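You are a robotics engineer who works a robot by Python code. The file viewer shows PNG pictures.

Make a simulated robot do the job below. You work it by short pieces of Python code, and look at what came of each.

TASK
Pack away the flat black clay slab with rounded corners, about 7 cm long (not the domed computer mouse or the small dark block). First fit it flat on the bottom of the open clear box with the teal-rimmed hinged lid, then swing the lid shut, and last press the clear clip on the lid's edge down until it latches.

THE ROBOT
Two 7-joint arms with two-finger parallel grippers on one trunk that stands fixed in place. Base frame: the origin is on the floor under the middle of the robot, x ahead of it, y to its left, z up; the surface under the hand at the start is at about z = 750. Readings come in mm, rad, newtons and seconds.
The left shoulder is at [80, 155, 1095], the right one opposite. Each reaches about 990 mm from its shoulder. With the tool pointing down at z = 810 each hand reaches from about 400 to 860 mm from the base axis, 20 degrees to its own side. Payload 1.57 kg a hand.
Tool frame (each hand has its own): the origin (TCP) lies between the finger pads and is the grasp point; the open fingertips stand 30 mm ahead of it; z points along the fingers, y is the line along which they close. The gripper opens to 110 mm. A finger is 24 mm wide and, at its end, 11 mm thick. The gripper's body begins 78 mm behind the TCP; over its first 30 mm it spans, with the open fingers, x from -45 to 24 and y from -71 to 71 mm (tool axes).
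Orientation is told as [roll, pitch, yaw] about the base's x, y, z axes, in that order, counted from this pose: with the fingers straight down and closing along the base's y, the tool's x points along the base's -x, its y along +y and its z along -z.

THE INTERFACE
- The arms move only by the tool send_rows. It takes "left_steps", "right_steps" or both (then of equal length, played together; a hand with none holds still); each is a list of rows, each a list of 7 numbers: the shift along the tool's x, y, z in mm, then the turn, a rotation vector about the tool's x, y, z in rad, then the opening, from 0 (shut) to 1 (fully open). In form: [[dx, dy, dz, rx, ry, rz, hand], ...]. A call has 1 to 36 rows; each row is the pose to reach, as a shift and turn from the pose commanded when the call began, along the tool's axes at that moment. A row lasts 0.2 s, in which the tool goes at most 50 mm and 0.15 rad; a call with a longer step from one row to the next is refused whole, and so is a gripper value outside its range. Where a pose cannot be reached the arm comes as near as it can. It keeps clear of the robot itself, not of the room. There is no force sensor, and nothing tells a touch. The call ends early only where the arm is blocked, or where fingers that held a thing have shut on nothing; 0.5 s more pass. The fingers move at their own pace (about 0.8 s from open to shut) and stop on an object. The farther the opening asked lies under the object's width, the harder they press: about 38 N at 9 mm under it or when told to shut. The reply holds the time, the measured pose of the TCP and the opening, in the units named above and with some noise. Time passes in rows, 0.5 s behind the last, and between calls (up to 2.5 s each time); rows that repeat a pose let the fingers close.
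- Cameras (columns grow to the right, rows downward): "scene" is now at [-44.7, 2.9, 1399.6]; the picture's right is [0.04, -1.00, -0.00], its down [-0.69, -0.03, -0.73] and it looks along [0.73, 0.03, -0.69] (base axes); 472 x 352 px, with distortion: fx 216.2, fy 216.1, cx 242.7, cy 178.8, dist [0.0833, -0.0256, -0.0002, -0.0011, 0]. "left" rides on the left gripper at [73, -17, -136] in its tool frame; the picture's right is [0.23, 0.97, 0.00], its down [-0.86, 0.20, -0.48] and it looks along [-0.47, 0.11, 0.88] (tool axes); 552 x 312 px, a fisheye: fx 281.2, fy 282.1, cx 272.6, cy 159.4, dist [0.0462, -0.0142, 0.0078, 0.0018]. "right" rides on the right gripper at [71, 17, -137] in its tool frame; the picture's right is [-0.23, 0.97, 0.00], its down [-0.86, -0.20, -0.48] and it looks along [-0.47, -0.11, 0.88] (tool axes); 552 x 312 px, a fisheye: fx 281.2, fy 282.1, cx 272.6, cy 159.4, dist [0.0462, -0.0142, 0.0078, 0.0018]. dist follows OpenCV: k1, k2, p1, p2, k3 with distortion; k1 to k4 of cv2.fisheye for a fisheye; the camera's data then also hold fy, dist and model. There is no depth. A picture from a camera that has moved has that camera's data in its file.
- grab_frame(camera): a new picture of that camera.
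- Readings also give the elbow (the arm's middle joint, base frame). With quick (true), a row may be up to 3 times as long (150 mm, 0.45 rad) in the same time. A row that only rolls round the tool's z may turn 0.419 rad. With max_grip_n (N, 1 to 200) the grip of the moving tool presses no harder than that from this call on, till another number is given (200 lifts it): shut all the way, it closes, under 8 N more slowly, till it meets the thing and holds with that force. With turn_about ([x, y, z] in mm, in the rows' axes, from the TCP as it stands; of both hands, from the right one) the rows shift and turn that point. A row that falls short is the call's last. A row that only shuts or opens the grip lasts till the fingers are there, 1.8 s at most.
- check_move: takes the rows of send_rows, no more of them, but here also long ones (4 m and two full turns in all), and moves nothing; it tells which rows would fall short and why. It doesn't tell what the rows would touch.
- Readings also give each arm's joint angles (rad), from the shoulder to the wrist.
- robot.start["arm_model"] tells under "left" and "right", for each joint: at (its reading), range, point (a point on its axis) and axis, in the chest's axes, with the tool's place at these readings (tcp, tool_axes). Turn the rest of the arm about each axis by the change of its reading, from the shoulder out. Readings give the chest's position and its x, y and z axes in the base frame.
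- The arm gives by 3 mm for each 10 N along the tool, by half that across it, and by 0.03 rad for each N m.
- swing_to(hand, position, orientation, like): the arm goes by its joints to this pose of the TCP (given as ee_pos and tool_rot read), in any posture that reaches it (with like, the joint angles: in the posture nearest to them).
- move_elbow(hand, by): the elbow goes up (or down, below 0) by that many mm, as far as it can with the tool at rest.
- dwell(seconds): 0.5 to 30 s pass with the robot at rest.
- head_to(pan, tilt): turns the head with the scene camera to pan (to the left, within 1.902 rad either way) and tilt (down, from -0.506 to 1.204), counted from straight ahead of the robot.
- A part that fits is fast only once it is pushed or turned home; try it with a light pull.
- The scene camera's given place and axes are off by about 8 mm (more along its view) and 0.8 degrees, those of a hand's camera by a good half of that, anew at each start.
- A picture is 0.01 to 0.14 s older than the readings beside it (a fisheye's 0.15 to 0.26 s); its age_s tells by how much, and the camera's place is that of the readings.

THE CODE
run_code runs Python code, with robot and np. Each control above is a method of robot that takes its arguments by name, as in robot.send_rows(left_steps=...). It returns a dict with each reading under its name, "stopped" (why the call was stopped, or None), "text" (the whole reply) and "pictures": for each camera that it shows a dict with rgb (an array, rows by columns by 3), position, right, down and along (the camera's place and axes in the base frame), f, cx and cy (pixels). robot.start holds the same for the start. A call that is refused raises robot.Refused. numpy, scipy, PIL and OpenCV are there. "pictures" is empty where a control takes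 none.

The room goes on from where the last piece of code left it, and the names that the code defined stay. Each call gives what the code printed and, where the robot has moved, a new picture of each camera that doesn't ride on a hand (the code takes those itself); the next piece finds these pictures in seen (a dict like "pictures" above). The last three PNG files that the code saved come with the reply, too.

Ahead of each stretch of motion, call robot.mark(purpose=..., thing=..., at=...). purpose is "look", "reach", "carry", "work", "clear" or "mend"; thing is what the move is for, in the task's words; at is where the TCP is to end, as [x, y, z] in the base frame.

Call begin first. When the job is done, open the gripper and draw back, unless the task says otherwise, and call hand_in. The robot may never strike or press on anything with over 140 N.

Request:
begin()

```text
The code runs in /workdir/runs/start0.
time: 0.0
left_ee_pos: [649.8, 137.7, 1040.4]
left_tool_rot: [0.0, 0.001, 0.001]
left_width: 110.0
left_joint angles: [-0.129, 0.562, -0.07, 1.487, -0.136, 1.105, 0.131]
left_elbow: [321.4, 176.2, 1407.5]
right_ee_pos: [601.7, -338.0, 1049.5]
right_tool_rot: [0.001, 0.0, 0.001]
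right_width: 109.7
right_joint angles: [0.279, 0.45, 0.0, 1.552, -0.171, 1.098, -0.204]
right_elbow: [278.6, -264.6, 1419.6]
chest position: [84.2, -0.9, 1094.9]
chest axes: [[1.0, -0.0002, -0.0036], [0.0002, 1.0, 0.0005], [0.0036, -0.0005, 1.0]]
head pan, tilt: [0.04, 0.752]
at 0 s; pictures: scene
```

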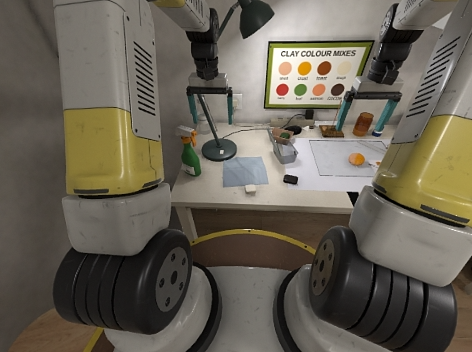

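```python
from PIL import Image
import cv2, json
print(robot.start.keys())
print(robot.start['arm_model'])
def save(p,name,s=2,crop=None):
    im=Image.fromarray(p['rgb'])
    if crop: im=im.crop(crop)
    im=im.resize((int(im.width*s),int(im.height*s)),Image.LANCZOS); im.save(name)
P={}
for c in ['scene','left','right']:
    r=robot.grab_frame(camera=c)
    p=r['pictures'][c]; P[c]=p
    print({k:v for k,v in p.items() if k!='rgb'})
    save(p,c+'.png',2.5)
```

```text
dict_keys(['stopped', 'text', 'time', 'left_ee_pos', 'left_tool_rot', 'left_width', 'left_joint angles', 'left_elbow', 'right_ee_pos', 'right_tool_rot', 'right_width', 'right_joint angles', 'right_elbow', 'chest position', 'chest axes', 'head pan, tilt', 'pictures', 'arm_model'])
{'left': {'at': [-0.12898, 0.56269, -0.07051, 1.48702, -0.13683, 1.10532, 0.13107], 'range': [[-2.25147, 2.25147], [-1.46608, 2.05949], [-2.56563, 2.56563], [0.03491, 2.56563], [-2.86234, 2.86234], [-2.00713, 2.00713], [-3.00197, 3.00197]], 'point': [[-3.4, 131.5, -147.7], [-3.9, 155.5, 0.3], [58.0, 163.4, 100.1], [235.0, 177.2, 313.0], [351.4, 167.1, 297.8], [561.6, 139.4, 193.0], [562.0, 139.4, 123.0]], 'axis': [[-0.0035, 0.1598, 0.9871], [0.1292, 0.979, -0.158], [-0.5259, -0.0674, -0.8478], [0.0697, 0.9901, -0.122], [-0.8887, 0.1172, 0.4432], [0.1308, 0.9914, 0.0003], [-0.0063, 0.0005, 1.0]], 'slides': [False, False, False, False, False, False, False], 'tcp': [563.1, 139.3, -50.0], 'tool_axes': [[-1.0, 0.0001, -0.0063], [0.0001, 1.0, -0.0005], [0.0063, -0.0005, -1.0]]}, 'right': {'at': [0.27978, 0.45082, -0.00017, 1.5509, -0.17174, 1.09868, -0.2049], 'range': [[-2.25147, 2.25147], [-1.46608, 2.05949], [-2.56563, 2.56563], [0.03491, 2.56563], [-2.86234, 2.86234], [-2.00713, 2.00713], [-3.00197, 3.00197]], 'point': [[-3.4, -130.7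, -147.6], [-3.9, -154.5, 0.5], [45.0, -185.3, 103.0], [192.5, -264.0, 324.1], [305.2, -294.1, 308.0], [512.1, -337.1, 201.8], [512.5, -337.1, 131.8]], 'axis': [[0.0035, 0.1588, -0.9873], [0.2756, 0.9489, 0.1536], [0.4157, -0.2618, 0.871], [0.2759, 0.9489, 0.1535], [0.8747, -0.1816, -0.4492], [0.2037, 0.979, 0.0008], [0.0063, -0.0005, -1.0]], 'slides': [False, False, False, False, False, False, False], 'tcp': [513.6, -337.2, -41.2], 'tool_axes': [[-1.0, 0.0002, -0.0063], [0.0002, 1.0, -0.0005], [0.0063, -0.0005, -1.0]]}}
{'position': array([ -44.7,    2.9, 1399.6]), 'right': array([ 3.990e-02, -9.992e-01, -6.000e-04]), 'down': array([-0.6855, -0.0269, -0.7275]), 'along': array([ 0.727 ,  0.0294, -0.6861]), 'f': 216.2, 'cx': 242.7, 'cy': 178.8, 'fy': 216.1, 'dist': array([ 0.0833, -0.0256, -0.0002, -0.0011,  0.    ]), 'model': 'radial', 'age_s': 0.127}
{'position': array([ 578.5,  120.8, 1174.3]), 'right': array([-0.2254,  0.9742,  0.0027]), 'down': array([0.856 , 0.1967, 0.4782]), 'along': array([ 0.4653,  0.11  , -0.8783]), 'f': 281.2, 'cx': 272.6, 'cy': 159.4, 'fy': 282.1, 'dist': array([ 0.0462, -0.0142,  0.0078,  0.0018]), 'model': 'fisheye', 'age_s': 0.192}
{'position': array([ 529.5, -321.1, 1185.5]), 'right': array([ 2.271e-01,  9.738e-01, -1.000e-04]), 'down': array([ 0.8558, -0.1996,  0.4772]), 'along': array([ 0.4646, -0.1085, -0.8788]), 'f': 281.2, 'cx': 272.6, 'cy': 159.4, 'fy': 282.1, 'dist': array([ 0.0462, -0.0142,  0.0078,  0.0018]), 'model': 'fisheye', 'age_s': 0.204}
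at 0 s; pictures: scene.png, left.png, right.png
```

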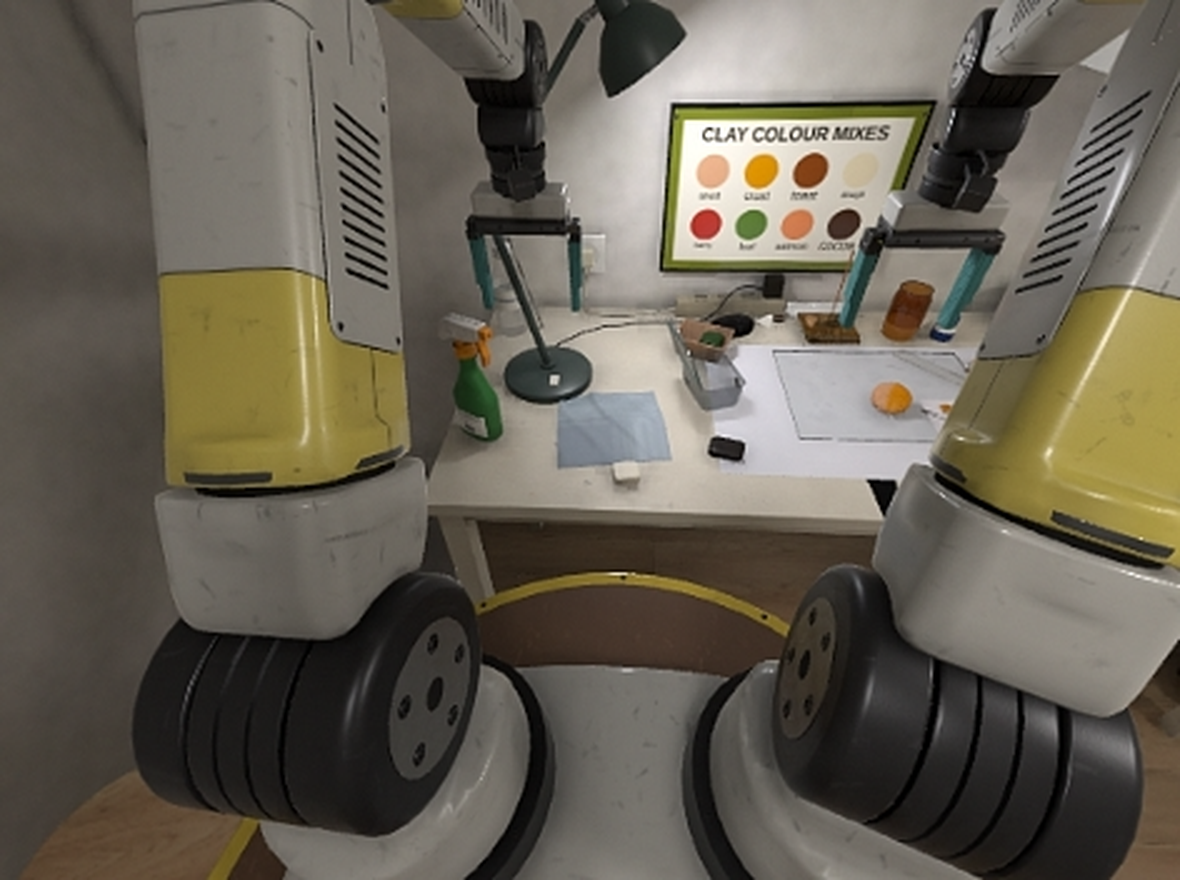

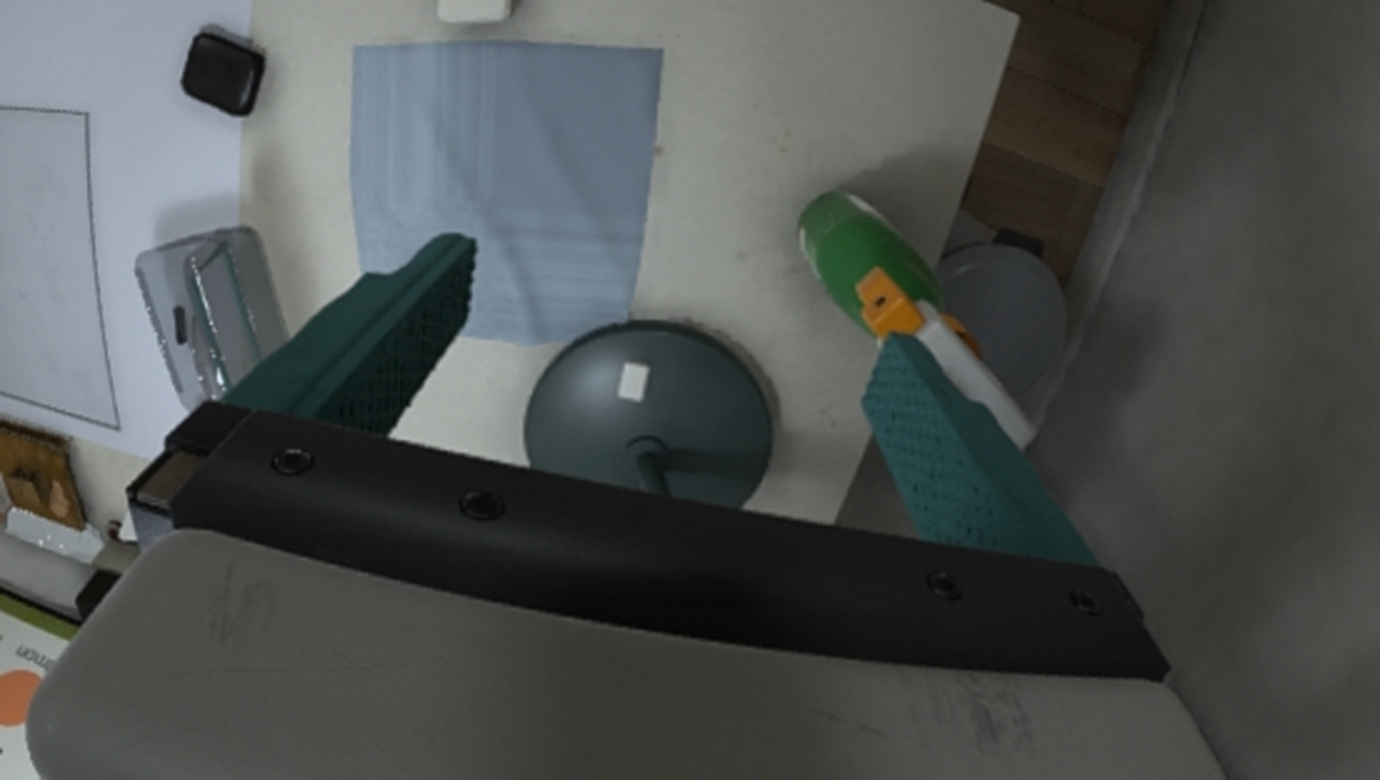

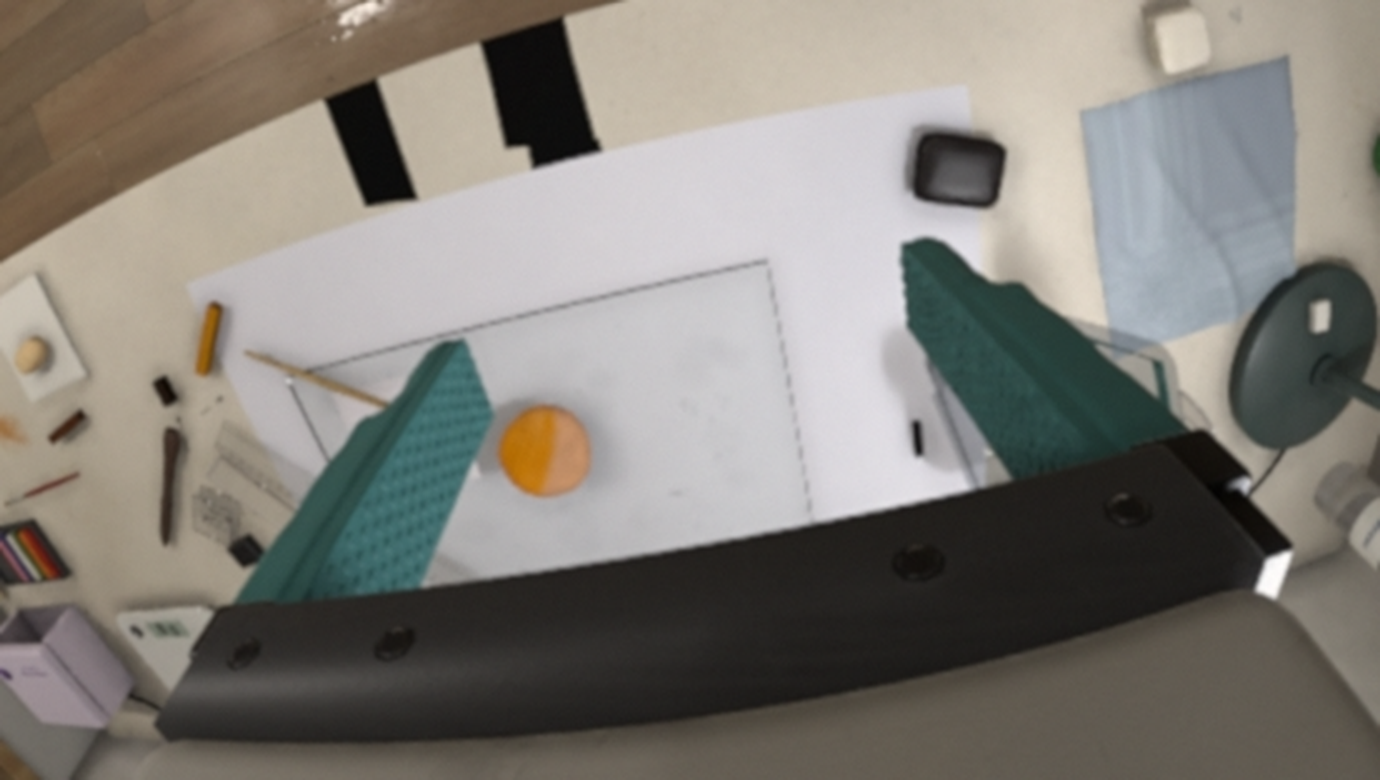

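```python
def K(p): return np.array([[p['f'],0,p['cx']],[0,p['fy'],p['cy']],[0,0,1.]])
def Rm(p): return np.array([p['right'],p['down'],p['along']]).T
def ray(p,u,v):
    pt=np.array([[[u,v]]],float)
    if p['model']=='fisheye': n=cv2.fisheye.undistortPoints(pt,K(p),np.array(p['dist'],float))
    else: n=cv2.undistortPoints(pt,K(p),np.array(p['dist'],float))
    d=Rm(p)@np.array([n[0,0,0],n[0,0,1],1]); return d/np.linalg.norm(d)
def onz(p,u,v,z):
    d=ray(p,u,v); o=np.array(p['position']); return o+d*(z-o[2])/d[2]
def proj(p,X):
    X=np.atleast_2d(np.array(X,float)); C=(X-p['position'])@np.linalg.inv(Rm(p)).T
    C=C.reshape(-1,1,3)
    if p['model']=='fisheye': uv,_=cv2.fisheye.projectPoints(C,np.zeros(3),np.zeros(3),K(p),np.array(p['dist'],float))
    else: uv,_=cv2.projectPoints(C,np.zeros(3),np.zeros(3),K(p),np.array(p['dist'],float))
    return uv.reshape(-1,2)
def tri(obs):
    A=np.zeros((3,3));b=np.zeros(3)
    for p,u,v in obs:
        d=ray(p,u,v);M=np.eye(3)-np.outer(d,d);A+=M;b+=M@p['position']
    X=np.linalg.solve(A,b)
    return X,[np.round(proj(p,X)[0]-[u,v],1) for p,u,v in obs]
from PIL import ImageDraw
def zoom(p,name,box,s=8,gam=1.0,step=10,pts=None,lines=None):
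    x0,y0,x1,y1=box
    a=np.array(p['rgb']).astype(float)
    a=255*(a/255)**gam
    im=Image.fromarray(a.clip(0,255).astype(np.uint8)).crop(box).resize((int((x1-x0)*s),int((y1-y0)*s)),Image.BICUBIC)
    d=ImageDraw.Draw(im)
    f=lambda u,v:((u-x0+.5)*s,(v-y0+.5)*s)
    for x in range((x0//step+1)*step,x1,step):
        X=f(x,0)[0]; d.line([X,0,X,6],fill='red'); d.text((X+2,4),str(x),fill='red')
    for y in range((y0//step+1)*step,y1,step):
        Y=f(0,y)[1]; d.line([0,Y,6,Y],fill='red'); d.text((8,Y-5),str(y),fill='red')
    if pts is not None:
        for u,v in proj(p,pts):
            X,Y=f(u,v); d.ellipse([X-2,Y-2,X+2,Y+2],outline='yellow')
    if lines is not None:
        for L in lines:
            L=np.array(L,float)
            Q=np.concatenate([np.linspace(L[i],L[i+1],8) for i in range(len(L)-1)])
            d.line([f(u,v) for u,v in proj(p,Q)],fill='yellow',width=1)
    im.save(name)
def avg(c,n=8):
    ps=[robot.grab_frame(camera=c)['pictures'][c] for i in range(n)]
    p=dict(ps[-1]); p['rgb']=np.mean([q['rgb'].astype(float) for q in ps],0).round().astype(np.uint8)
    for k in ['position','right','down','along']: p[k]=np.mean([q[k] for q in ps],0)
    return p
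P0={c:avg(c) for c in P}
zoom(P0['scene'],'a.png',(250,110,320,195),12)
zoom(P0['left'],'b.png',(30,0,150,175),6,gam=0.8)
zoom(P0['right'],'c.png',(340,40,500,210),6)
```

```text
at 0 s; pictures: a.png, b.png, c.png
```

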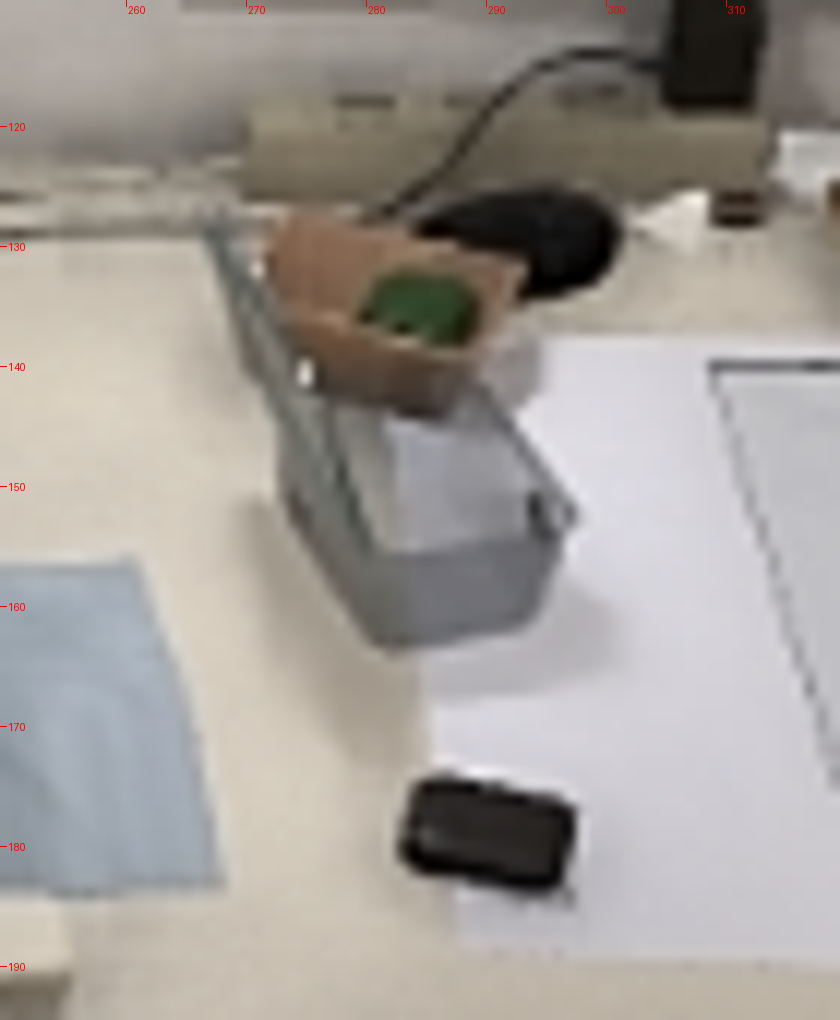

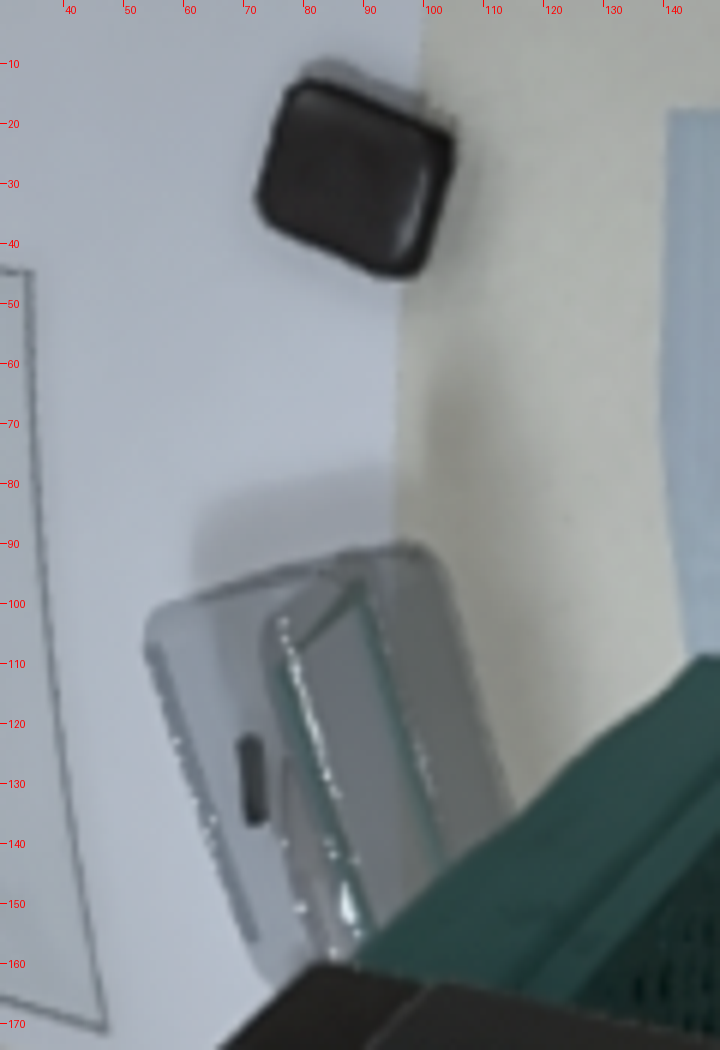

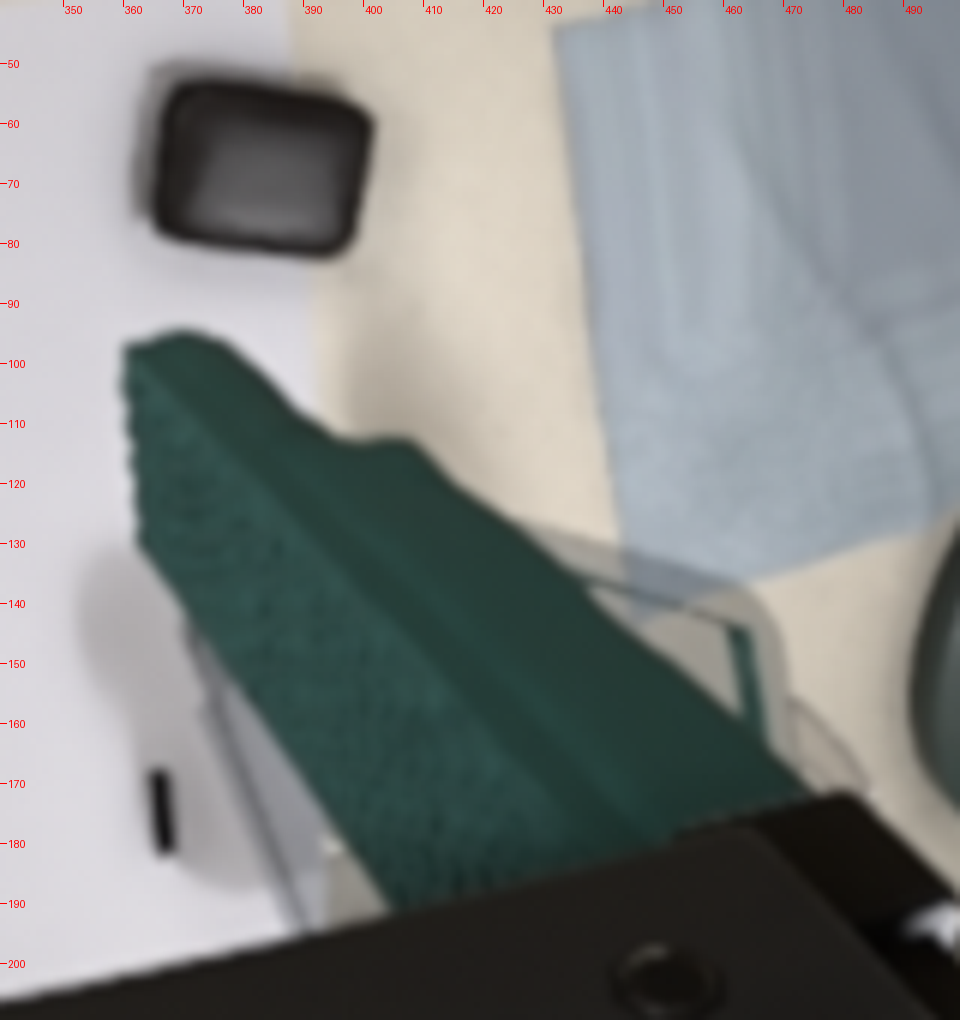

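```python
S,L,R=P0['scene'],P0['left'],P0['right']
np.set_printoptions(precision=1,suppress=True)
print('slab',tri([(S,290.3,178.3),(L,87.5,29.5),(R,383,68)]))
print('slab LR',tri([(L,87.5,29.5),(R,383,68)]))
print('blackbit',tri([(L,71.5,129.5),(R,366.5,175)]))
print('blackbit',tri([(S,294.5,152.2),(L,71.5,129.5),(R,366.5,175)]))
print('mat corner',tri([(L,34.5,44.7),(R,306.5,104.3),(S,319,175)]))
print('mat corner LR',tri([(L,34.5,44.7),(R,306.5,104.3)]))
print('cloth corner LR',tri([(L,140.7,17.5),(R,431.7,44.3)]))
print('cloth corner LRS',tri([(L,140.7,17.5),(R,431.7,44.3),(S,268.3,183.3)]))
for nm,p,c in [('L',L,[(78,11),(106,22),(99,48),(70.5,36)]),('R',R,[(367,51),(403,56),(398,84),(364,79)])]:
    print(nm,[onz(p,u,v,760) for u,v in c])
print('box')
for uv in [(281,163.3),(293.5,162)]: print(onz(S,*uv,750))
for z in [780,790,800]:
    print(z,[onz(S,*uv,z) for uv in [(280.5,156),(297.5,153),(289.5,141)]],[onz(L,*uv,z) for uv in [(52,101),(73,164),(88,91)]])
print(onz(L,101,89.5,750))
```

```text
slab (array([ 636.5, -169.3,  762.6]), [array([-0.9,  0.8]), array([-2.7,  0.2]), array([0.2, 0.9])])
slab LR (array([ 636.4, -167.5,  757.4]), [array([ 0., -0.]), array([0., 0.])])
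blackbit (array([ 826.7, -211.5,  753.7]), [array([-0.4,  1.2]), array([-0.2, -1.3])])
blackbit (array([ 825.3, -212.4,  760. ]), [array([-0.8,  1. ]), array([-2.7,  1.8]), array([ 0.3, -0.1])])
mat corner (array([ 672.8, -299.1,  752.9]), [array([-2.3,  1.1]), array([-0.2,  0. ]), array([-0.9,  0.8])])
mat corner LR (array([ 673.1, -298.4,  747.8]), [array([-0.2,  0.7]), array([-0.1, -0.9])])
cloth corner LR (array([610.2, -74.3, 752.8]), [array([-0.,  0.]), array([-0., -0.])])
cloth corner LRS (array([610.4, -76.1, 756.5]), [array([-2.1,  0.1]), array([0.2, 0.5]), array([-0.7,  0.4])])
L [array([ 607.3, -187.4,  760. ]), array([ 621.7, -131. ,  760. ]), array([ 664.1, -141.2,  760. ]), array([ 649. , -200.6,  760. ])]
R [array([ 605. , -191.4,  760. ]), array([ 621.5, -132.3,  760. ]), array([ 665.9, -145. ,  760. ]), array([ 648. , -201.9,  760. ])]
box
[ 757.4 -145.9  750. ]
[ 769.3 -205.7  750. ]
780 [array([ 774.5, -141.4,  780. ]), array([ 800.6, -223.6,  780. ]), array([ 901.5, -197.5,  780. ])] [array([ 761., -230.,  780.]), array([ 881.7, -196. ,  780. ]), array([ 732. , -148.7,  780. ])]
790 [array([ 761.2, -139.1,  790. ]), array([ 786.9, -219.9,  790. ]), array([ 886.3, -194.3,  790. ])] [array([ 756.4, -221.1,  790. ]), array([ 874. , -187.9,  790. ]), array([ 728.1, -141.9,  790. ])]
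800 [array([ 748. , -136.7,  800. ]), array([ 773.3, -216.3,  800. ]), array([ 871., -191.,  800.])] [array([ 751.7, -212.2,  800. ]), array([ 866.3, -179.9,  800. ]), array([ 724.2, -135.1,  800. ])]
[ 737.1 -141.5  750. ]
at 0 s; pictures: none, as the robot has not moved
```

```python
def ortho(p,name,xr,yr,z,s=4,gam=1.0,grid=10,lab=20,ret=False,lines=None):
    # up = +x, left = +y
    H=int((xr[1]-xr[0])*s);W=int((yr[1]-yr[0])*s)
    xs=xr[1]-(np.arange(H)+.5)/s; ys=yr[1]-(np.arange(W)+.5)/s
    X,Y=np.meshgrid(xs,ys,indexing='ij')
    uv=proj(p,np.stack([X.ravel(),Y.ravel(),np.full(X.size,z)],1)).astype(np.float32)
    im=cv2.remap(p['rgb'],uv[:,0].reshape(H,W),uv[:,1].reshape(H,W),cv2.INTER_CUBIC)
    if ret: return im,xs,ys
    im=Image.fromarray((255*(im/255.)**gam).astype(np.uint8)); d=ImageDraw.Draw(im)
    for x in range(int(np.ceil(xr[0]/lab))*lab,xr[1],lab):
        Yp=(xr[1]-x)*s; d.line([0,Yp,8,Yp],fill='red'); d.text((10,Yp-5),str(x),fill='red')
        for y in range(int(np.ceil(yr[0]/lab))*lab,yr[1],lab):
            Xp=(yr[1]-y)*s; d.point([Xp,Yp],fill='red'); d.point([Xp+1,Yp],fill='red');d.point([Xp,Yp+1],fill='red');d.point([Xp+1,Yp+1],fill='red')
    for y in range(int(np.ceil(yr[0]/lab))*lab,yr[1],lab):
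        Xp=(yr[1]-y)*s; d.line([Xp,0,Xp,8],fill='red'); d.text((Xp+2,8),str(y),fill='red')
    if lines is not None:
        for Ln in lines: d.line([((yr[1]-q[1])*s,(xr[1]-q[0])*s) for q in Ln],fill='yellow')
    if name: im.save(name)
    return im
def hcat(ims,name):
    W=sum(i.width for i in ims);H=max(i.height for i in ims)
    o=Image.new('RGB',(W,H));x=0
    for i in ims: o.paste(i,(x,0));x+=i.width
    o.save(name)
hcat([ortho(p,None,(580,700),(-230,-110),758,4) for p in (L,R,S)],'a.png')
ortho(R,'b.png',(400,1100),(-1300,100),750,1,lab=100)
zoom(S,'c.png',(170,90,400,220),6,step=20)
```

```text
at 0 s; pictures: a.png, b.png, c.png
```

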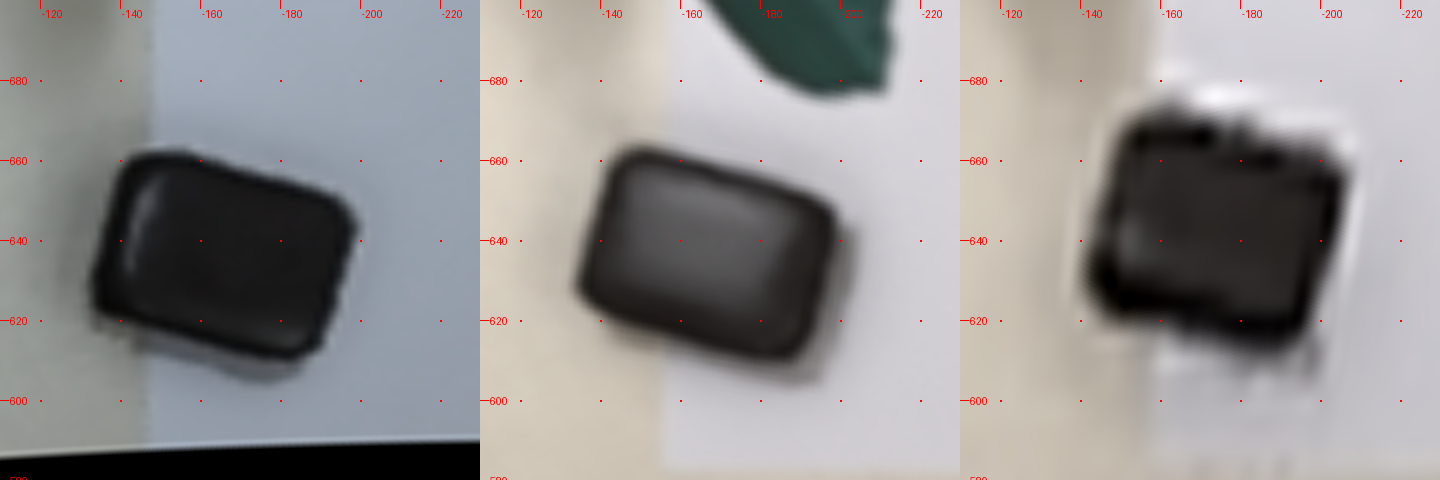

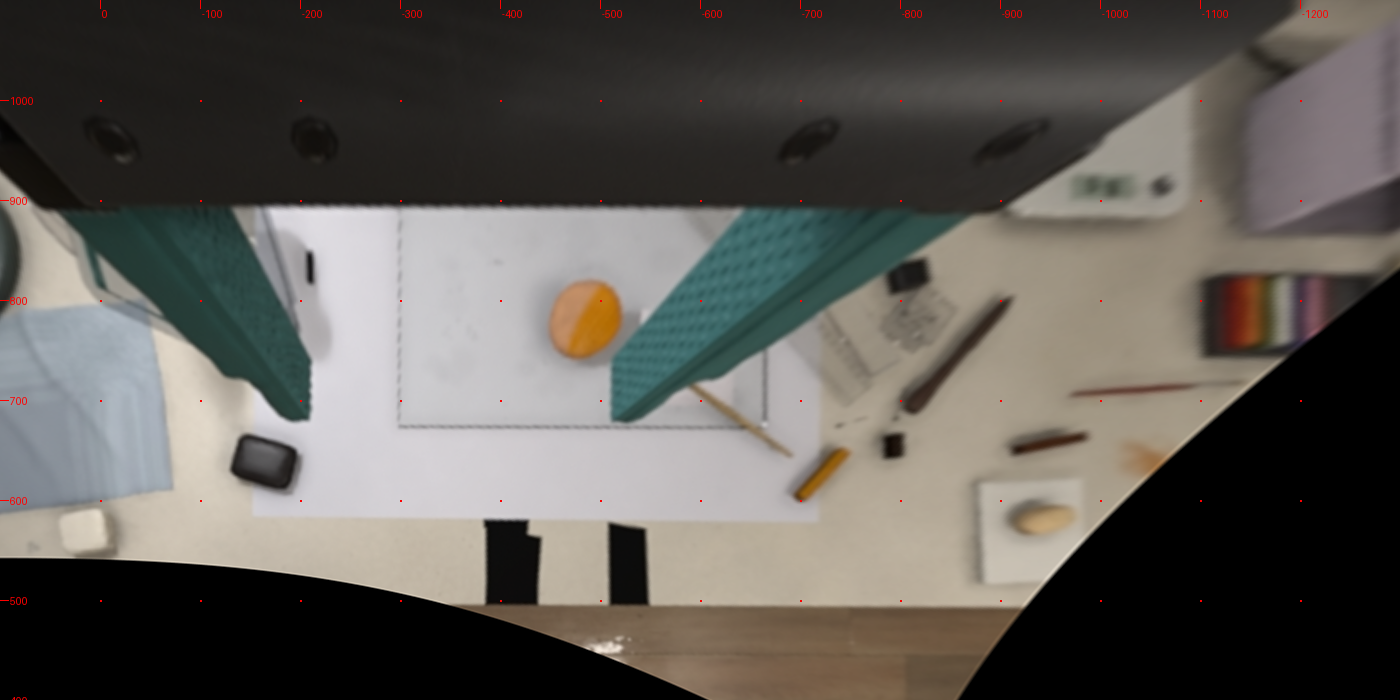

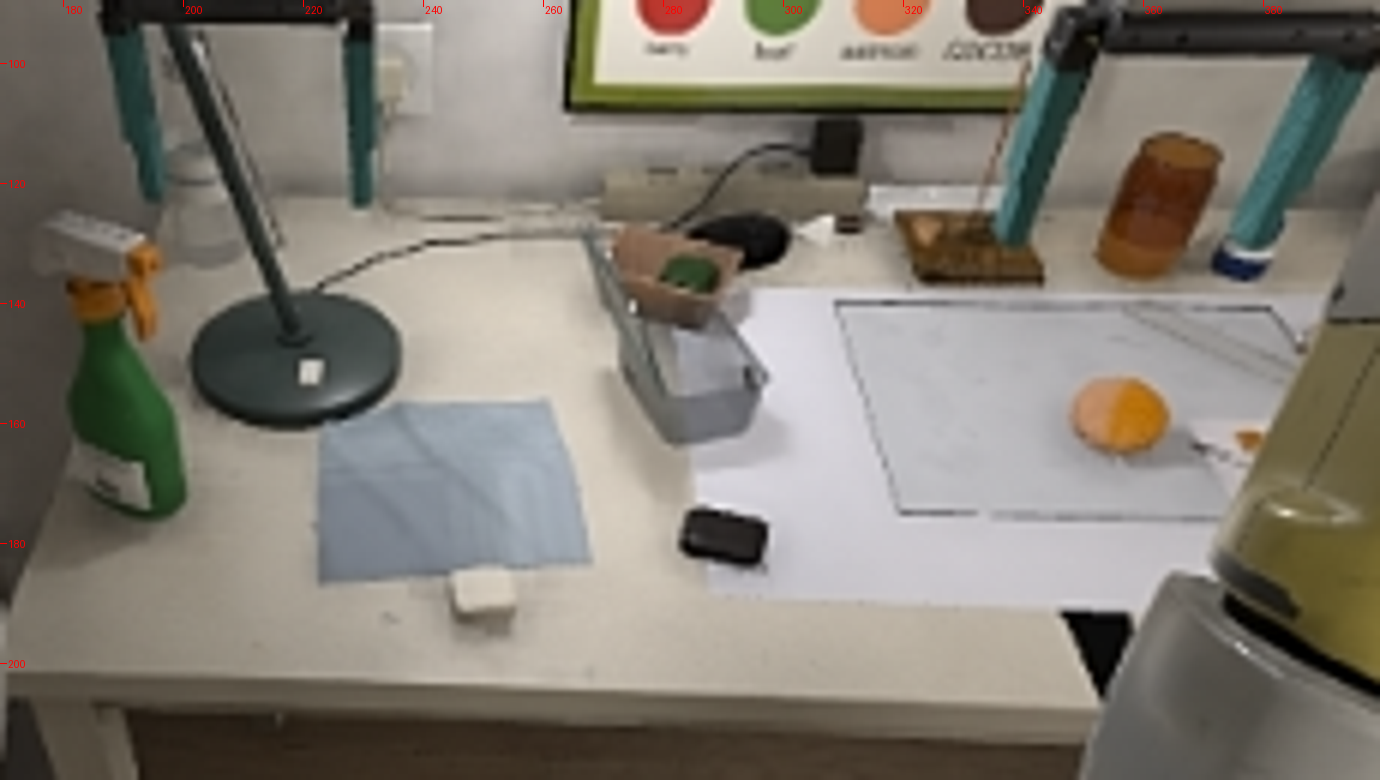

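```python
from scipy.spatial.transform import Rotation as Rot, Slerp
from scipy.interpolate import CubicSpline, PchipInterpolator
R0=np.diag([-1.,1,-1])
def RT(roll=0,pitch=0,yaw=0,deg=True): return Rot.from_euler('xyz',[roll,pitch,yaw],degrees=deg).as_matrix()@R0
def rpy(Rr): return Rot.from_matrix(Rr@R0).as_euler('xyz')
cmd={h:(np.array(robot.start[h+'_ee_pos'],float),RT(0,0,0)) for h in ('left','right')}
CAM={'right':(np.array([71,17,-137.]),None),'left':(np.array([73,-17,-136.]),None)}
CAM={h:(cmd[h][1].T@(P0[h]['position']-cmd[h][0]), cmd[h][1].T@Rm(P0[h])) for h in cmd}
def simcam(h,pos,Rr):
    p=dict(P0[h]); t,M=CAM[h]; p['position']=np.array(pos)+Rr@t; M=Rr@M
    p['right'],p['down'],p['along']=M.T; return p
def rows_of(h,poses,base=None):
    p0,Q0=base or cmd[h]; out=[]
    for p,Q,g in poses:
        out.append([*map(float,Q0.T@(np.array(p)-p0)),*map(float,Rot.from_matrix(Q0.T@Q).as_rotvec()),float(g)])
    return out
print(tri([(L,76.5,111),(R,463,144)]))
print(tri([(L,77.5,124),(R,471,155)]))
def boxlines(c,yaw,Lr=125,Wr=82,H=40,Lb=105,Wb=64,ang=105,z0=750):
    a=np.radians(yaw);e=np.array([np.cos(a),np.sin(a),0]);n=np.array([-np.sin(a),np.cos(a),0]);k=np.array([0,0,1.])
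    c=np.array([c[0],c[1],z0]); sg=[(-1,-1),(1,-1),(1,1),(-1,1),(-1,-1)]
    rim=[c+e*i*Lr/2+n*j*Wr/2+k*H for i,j in sg]; bot=[c+e*i*Lb/2+n*j*Wb/2 for i,j in sg]
    d=-n*np.cos(np.radians(ang))+k*np.sin(np.radians(ang))
    lid=[c+e*i*Lr/2+n*Wr/2+k*H+d*(j+1)/2*Wr for i,j in sg]
    return [rim,bot,lid]
BL=boxlines((803,-165),15.5)
zoom(L,'a.png',(30,70,150,175),7,lines=BL)
zoom(S,'b.png',(250,110,320,175),11,lines=BL)
zoom(simcam('right',(636,-175,1030),RT(0,0,-3)),'c.png',(0,0,552,312),2,lines=BL,step=50)
for yaw in (-74.5,105.5):
  for x in (790,800,810):
    print(yaw,x,robot.check_move(right_steps=rows_of('right',[((636,-167,790),RT(0,0,-14.5),1),((x,-167,860),RT(0,0,yaw),1),((x,-167,785),RT(0,0,yaw),1)]))['text'])
```

```text
(array([723.3, -98.9, 882.5]), [array([-0.5,  1.6]), array([-0.2, -1.5])])
(array([735.9, -91. , 893.4]), [array([-0.6,  2. ]), array([-0.2, -1.9])])
-74.5 790 every row is in reach
-74.5 800 every row is in reach
-74.5 810 every row is in reach
105.5 790 every row is in reach
105.5 800 every row is in reach
105.5 810 every row is in reach
at 0 s; pictures: scene, a.png, b.png, c.png
```

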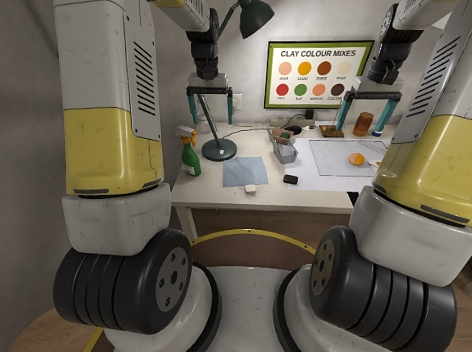

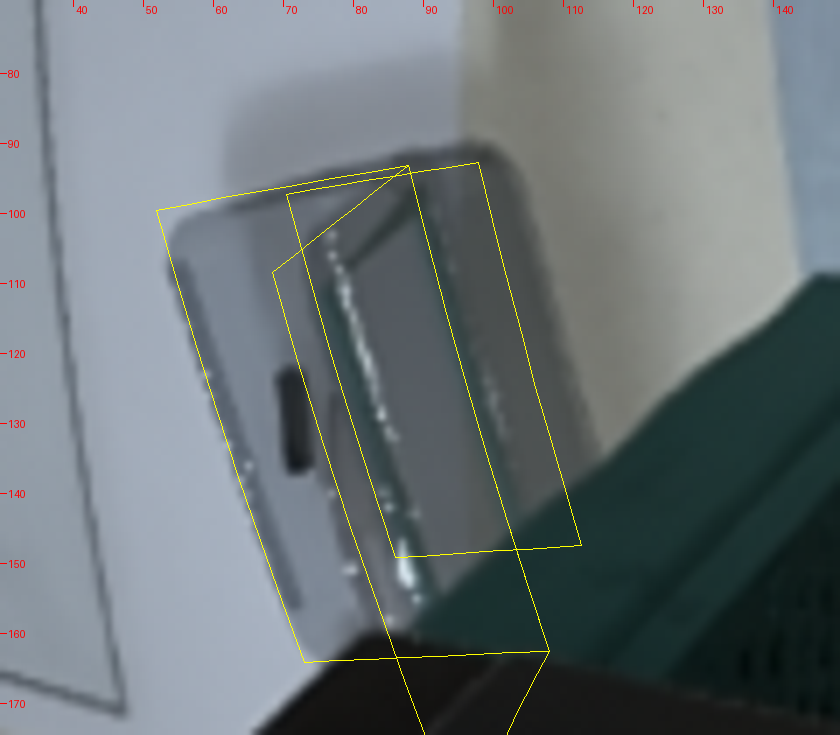

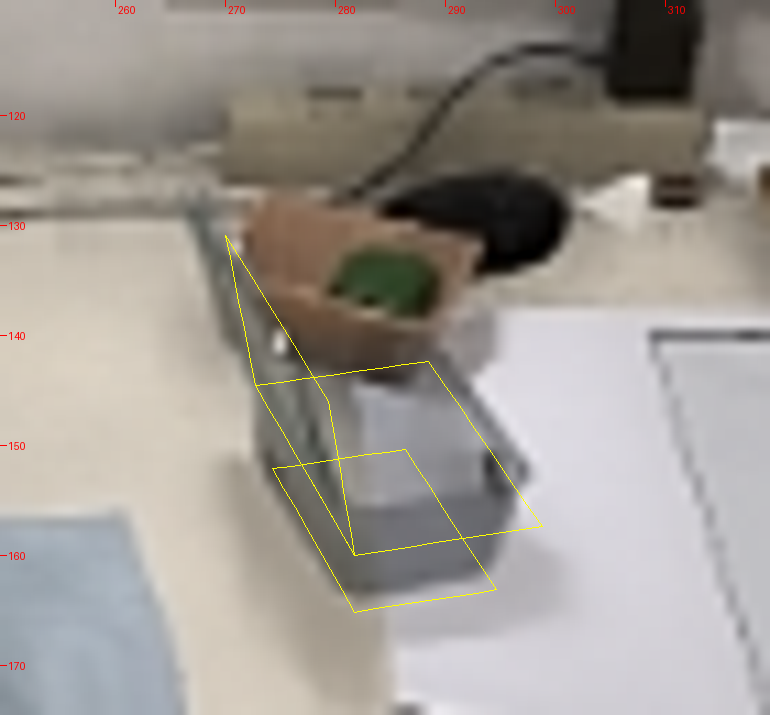

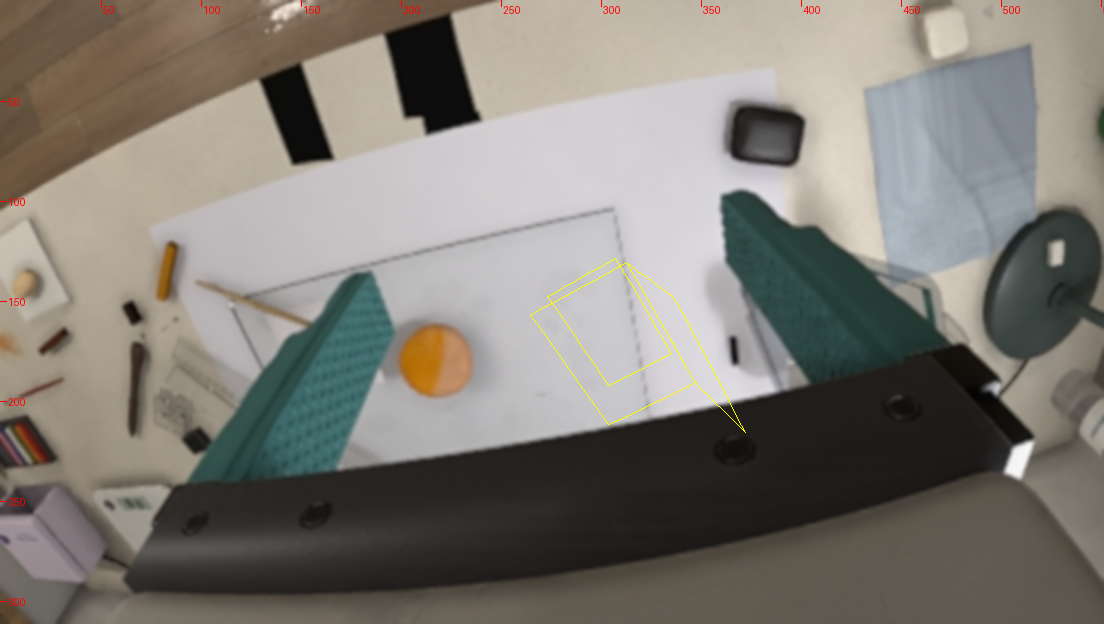

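```python
grip={'left':1.0,'right':1.0}
def plan(h,way,n=None,v=38,w=0.115,ease=True):
    # way: list of (pos,R,g); smooth path from cmd
    ps=[cmd[h][0]]+[np.array(x[0],float) for x in way]; Rs=[cmd[h][1]]+[x[1] for x in way]; gs=[grip[h]]+[x[2] for x in way]
    d=[max(np.linalg.norm(ps[i+1]-ps[i])/v,Rot.from_matrix(Rs[i].T@Rs[i+1]).magnitude()/w,1e-3) for i in range(len(way))]
    t=np.r_[0,np.cumsum(d)]
    if n is None: n=max(2,int(np.ceil(t[-1]*(1.25 if ease else 1))))
    u=np.arange(1,n+1)/n
    if ease: u=0.5*u+0.5*(3*u**2-2*u**3)
    u=np.clip(u*t[-1],0,t[-1])
    fp=PchipInterpolator(t,np.array(ps)); fr=Slerp(t,Rot.from_matrix(Rs))
    return [(fp(x),fr(x).as_matrix(),float(np.interp(x,t,gs))) for x in u]
last=None
def show(r):
    print('t',r['time'],'stopped',r['stopped'])
    for h in ('left','right'):
        print(h,np.array(r[h+'_ee_pos']),np.degrees(r[h+'_tool_rot']),'w',r[h+'_width'],'err',np.array(r[h+'_ee_pos'])-cmd[h][0],'elbow',r[h+'_elbow'],r[h+'_joint angles'])
def run(left=None,right=None,quiet=False,**kw):
    global last
    a={}
    if left: a['left_steps']=rows_of('left',left)
    if right: a['right_steps']=rows_of('right',right)
    r=robot.send_rows(**a,**kw); last=r
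    for h,pl in (('left',left),('right',right)):
        if pl: cmd[h]=(np.array(pl[-1][0],float),pl[-1][1]); grip[h]=pl[-1][2]
    if r['stopped']: print(r['text'])
    if not quiet: show(r)
    return r
def chk(left=None,right=None):
    a={}
    if left: a['left_steps']=rows_of('left',left)
    if right: a['right_steps']=rows_of('right',right)
    return robot.check_move(**a)['text']
robot.mark(purpose='reach',thing='flat black clay slab',at=[636,-167,783])
r=run(right=plan('right',[((640,-225,1005),RT(0,-9,-2),1)]))
print(r['text'])
R1=avg('right'); save(R1,'a.png',2.5)
```

```text
t 2.1 stopped None
left [ 650.8  138.4 1042.2] [0.  0.1 0.1] w 110.0 err [1.  0.7 1.8] elbow [320.8, 175.8, 1405.5] [-0.129, 0.564, -0.07, 1.485, -0.136, 1.108, 0.131]
right [ 637.6 -224.8 1005.3] [ 0.1 -8.8 -2.1] w 109.7 err [-2.4  0.2  0.3] elbow [292.4, -224.6, 1418.5] [0.086, 0.471, 0.003, 1.716, -0.213, 0.792, 0.079]
time: 2.1
left_ee_pos: [650.8, 138.4, 1042.2]
left_tool_rot: [0.0, 0.002, 0.001]
left_width: 110.0
left_joint angles: [-0.129, 0.564, -0.07, 1.485, -0.136, 1.108, 0.131]
left_elbow: [320.8, 175.8, 1405.5]
right_ee_pos: [637.6, -224.8, 1005.3]
right_tool_rot: [0.002, -0.154, -0.037]
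right_width: 109.7
right_joint angles: [0.086, 0.471, 0.003, 1.716, -0.213, 0.792, 0.079]
right_elbow: [292.4, -224.6, 1418.5]
right joints allow a turn about the tool's z of: [3.84, -3.665]
chest position: [84.2, -0.6, 1094.9]
chest axes: [[1.0, 0.0001, -0.0036], [-0.0001, 1.0, 0.0002], [0.0036, -0.0002, 1.0]]
head pan, tilt: [0.04, 0.752]
at 2 s; pictures: scene, a.png
```

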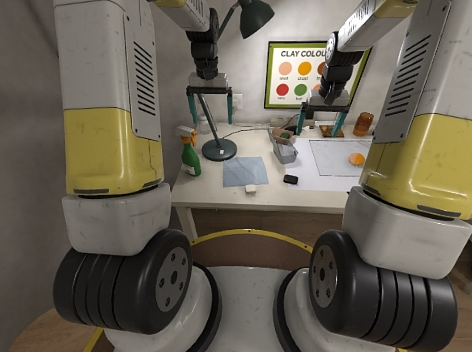

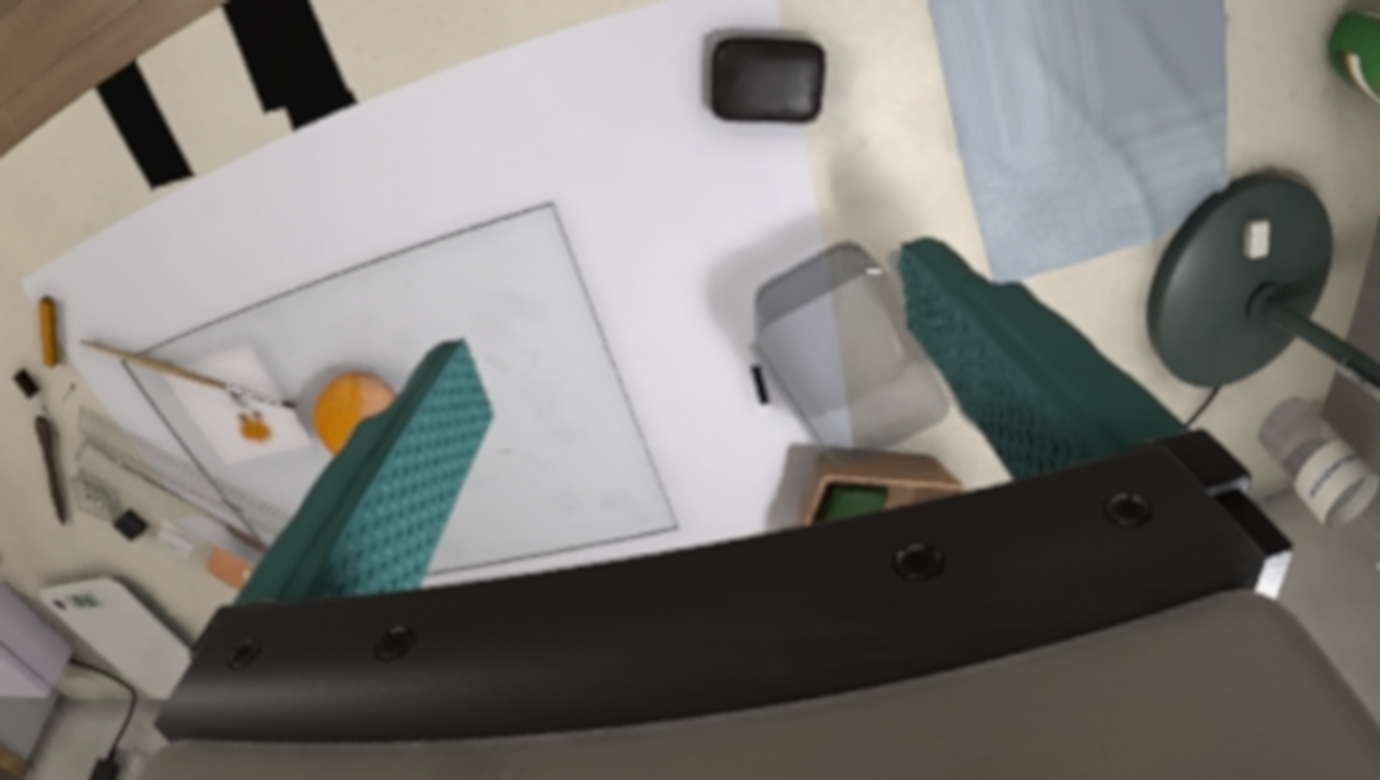

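```python
def enh(p,lo=None,hi=None,box=None,sh=1.0):
    q=dict(p); a=p['rgb'].astype(np.float32)
    if sh: a=a+sh*(a-cv2.GaussianBlur(a,(0,0),1.5))
    if lo is not None: a=(a-lo)/(hi-lo)*255
    q['rgb']=a.clip(0,255).astype(np.uint8); return q
R1=avg('right',16)
print(R1['position'], robot.grab_frame(camera='right')['right_ee_pos'])
zoom(enh(R1,70,220),'a.png',(280,80,400,200),9)
S1=avg('scene',16); L1=avg('left',16)
zoom(enh(L1,40,200,sh=0.3),'b.png',(40,80,130,175),11)
zoom(enh(S1,40,230,sh=0),'c.png',(258,120,305,170),20)
```

```text
Traceback (most recent call last):
  File "code7", line 8, in <module>
    print(R1['position'], robot.grab_frame(camera='right')['right_ee_pos'])
                          ~~~~~~~~~~~~~~~~~~~~~~~~~~~~~~~~^^^^^^^^^^^^^^^^
KeyError: 'right_ee_pos'
at 2 s; pictures: none, as the robot has not moved
```

```python
print(R1['position'], simcam('right',*cmd['right'])['position'])
zoom(enh(R1,70,220),'a.png',(280,80,400,200),9)
S1=avg('scene',16); L1=avg('left',16)
print(L1['position'],L['position'],L1['along']*100,L['along']*100)
zoom(enh(L1,40,200,sh=0.3),'b.png',(40,80,130,175),11)
zoom(enh(S1,40,230,sh=0),'c.png',(258,120,305,170),20)
```

```text
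[ 548.2 -204.1 1131.1] [ 548.1 -204.9 1128. ]
[ 576.3  121.5 1176. ] [ 578.5  120.8 1174.3] [ 46.5  10.8 -87.9] [ 46.5  11.  -87.8]
at 2 s; pictures: a.png, b.png, c.png
```

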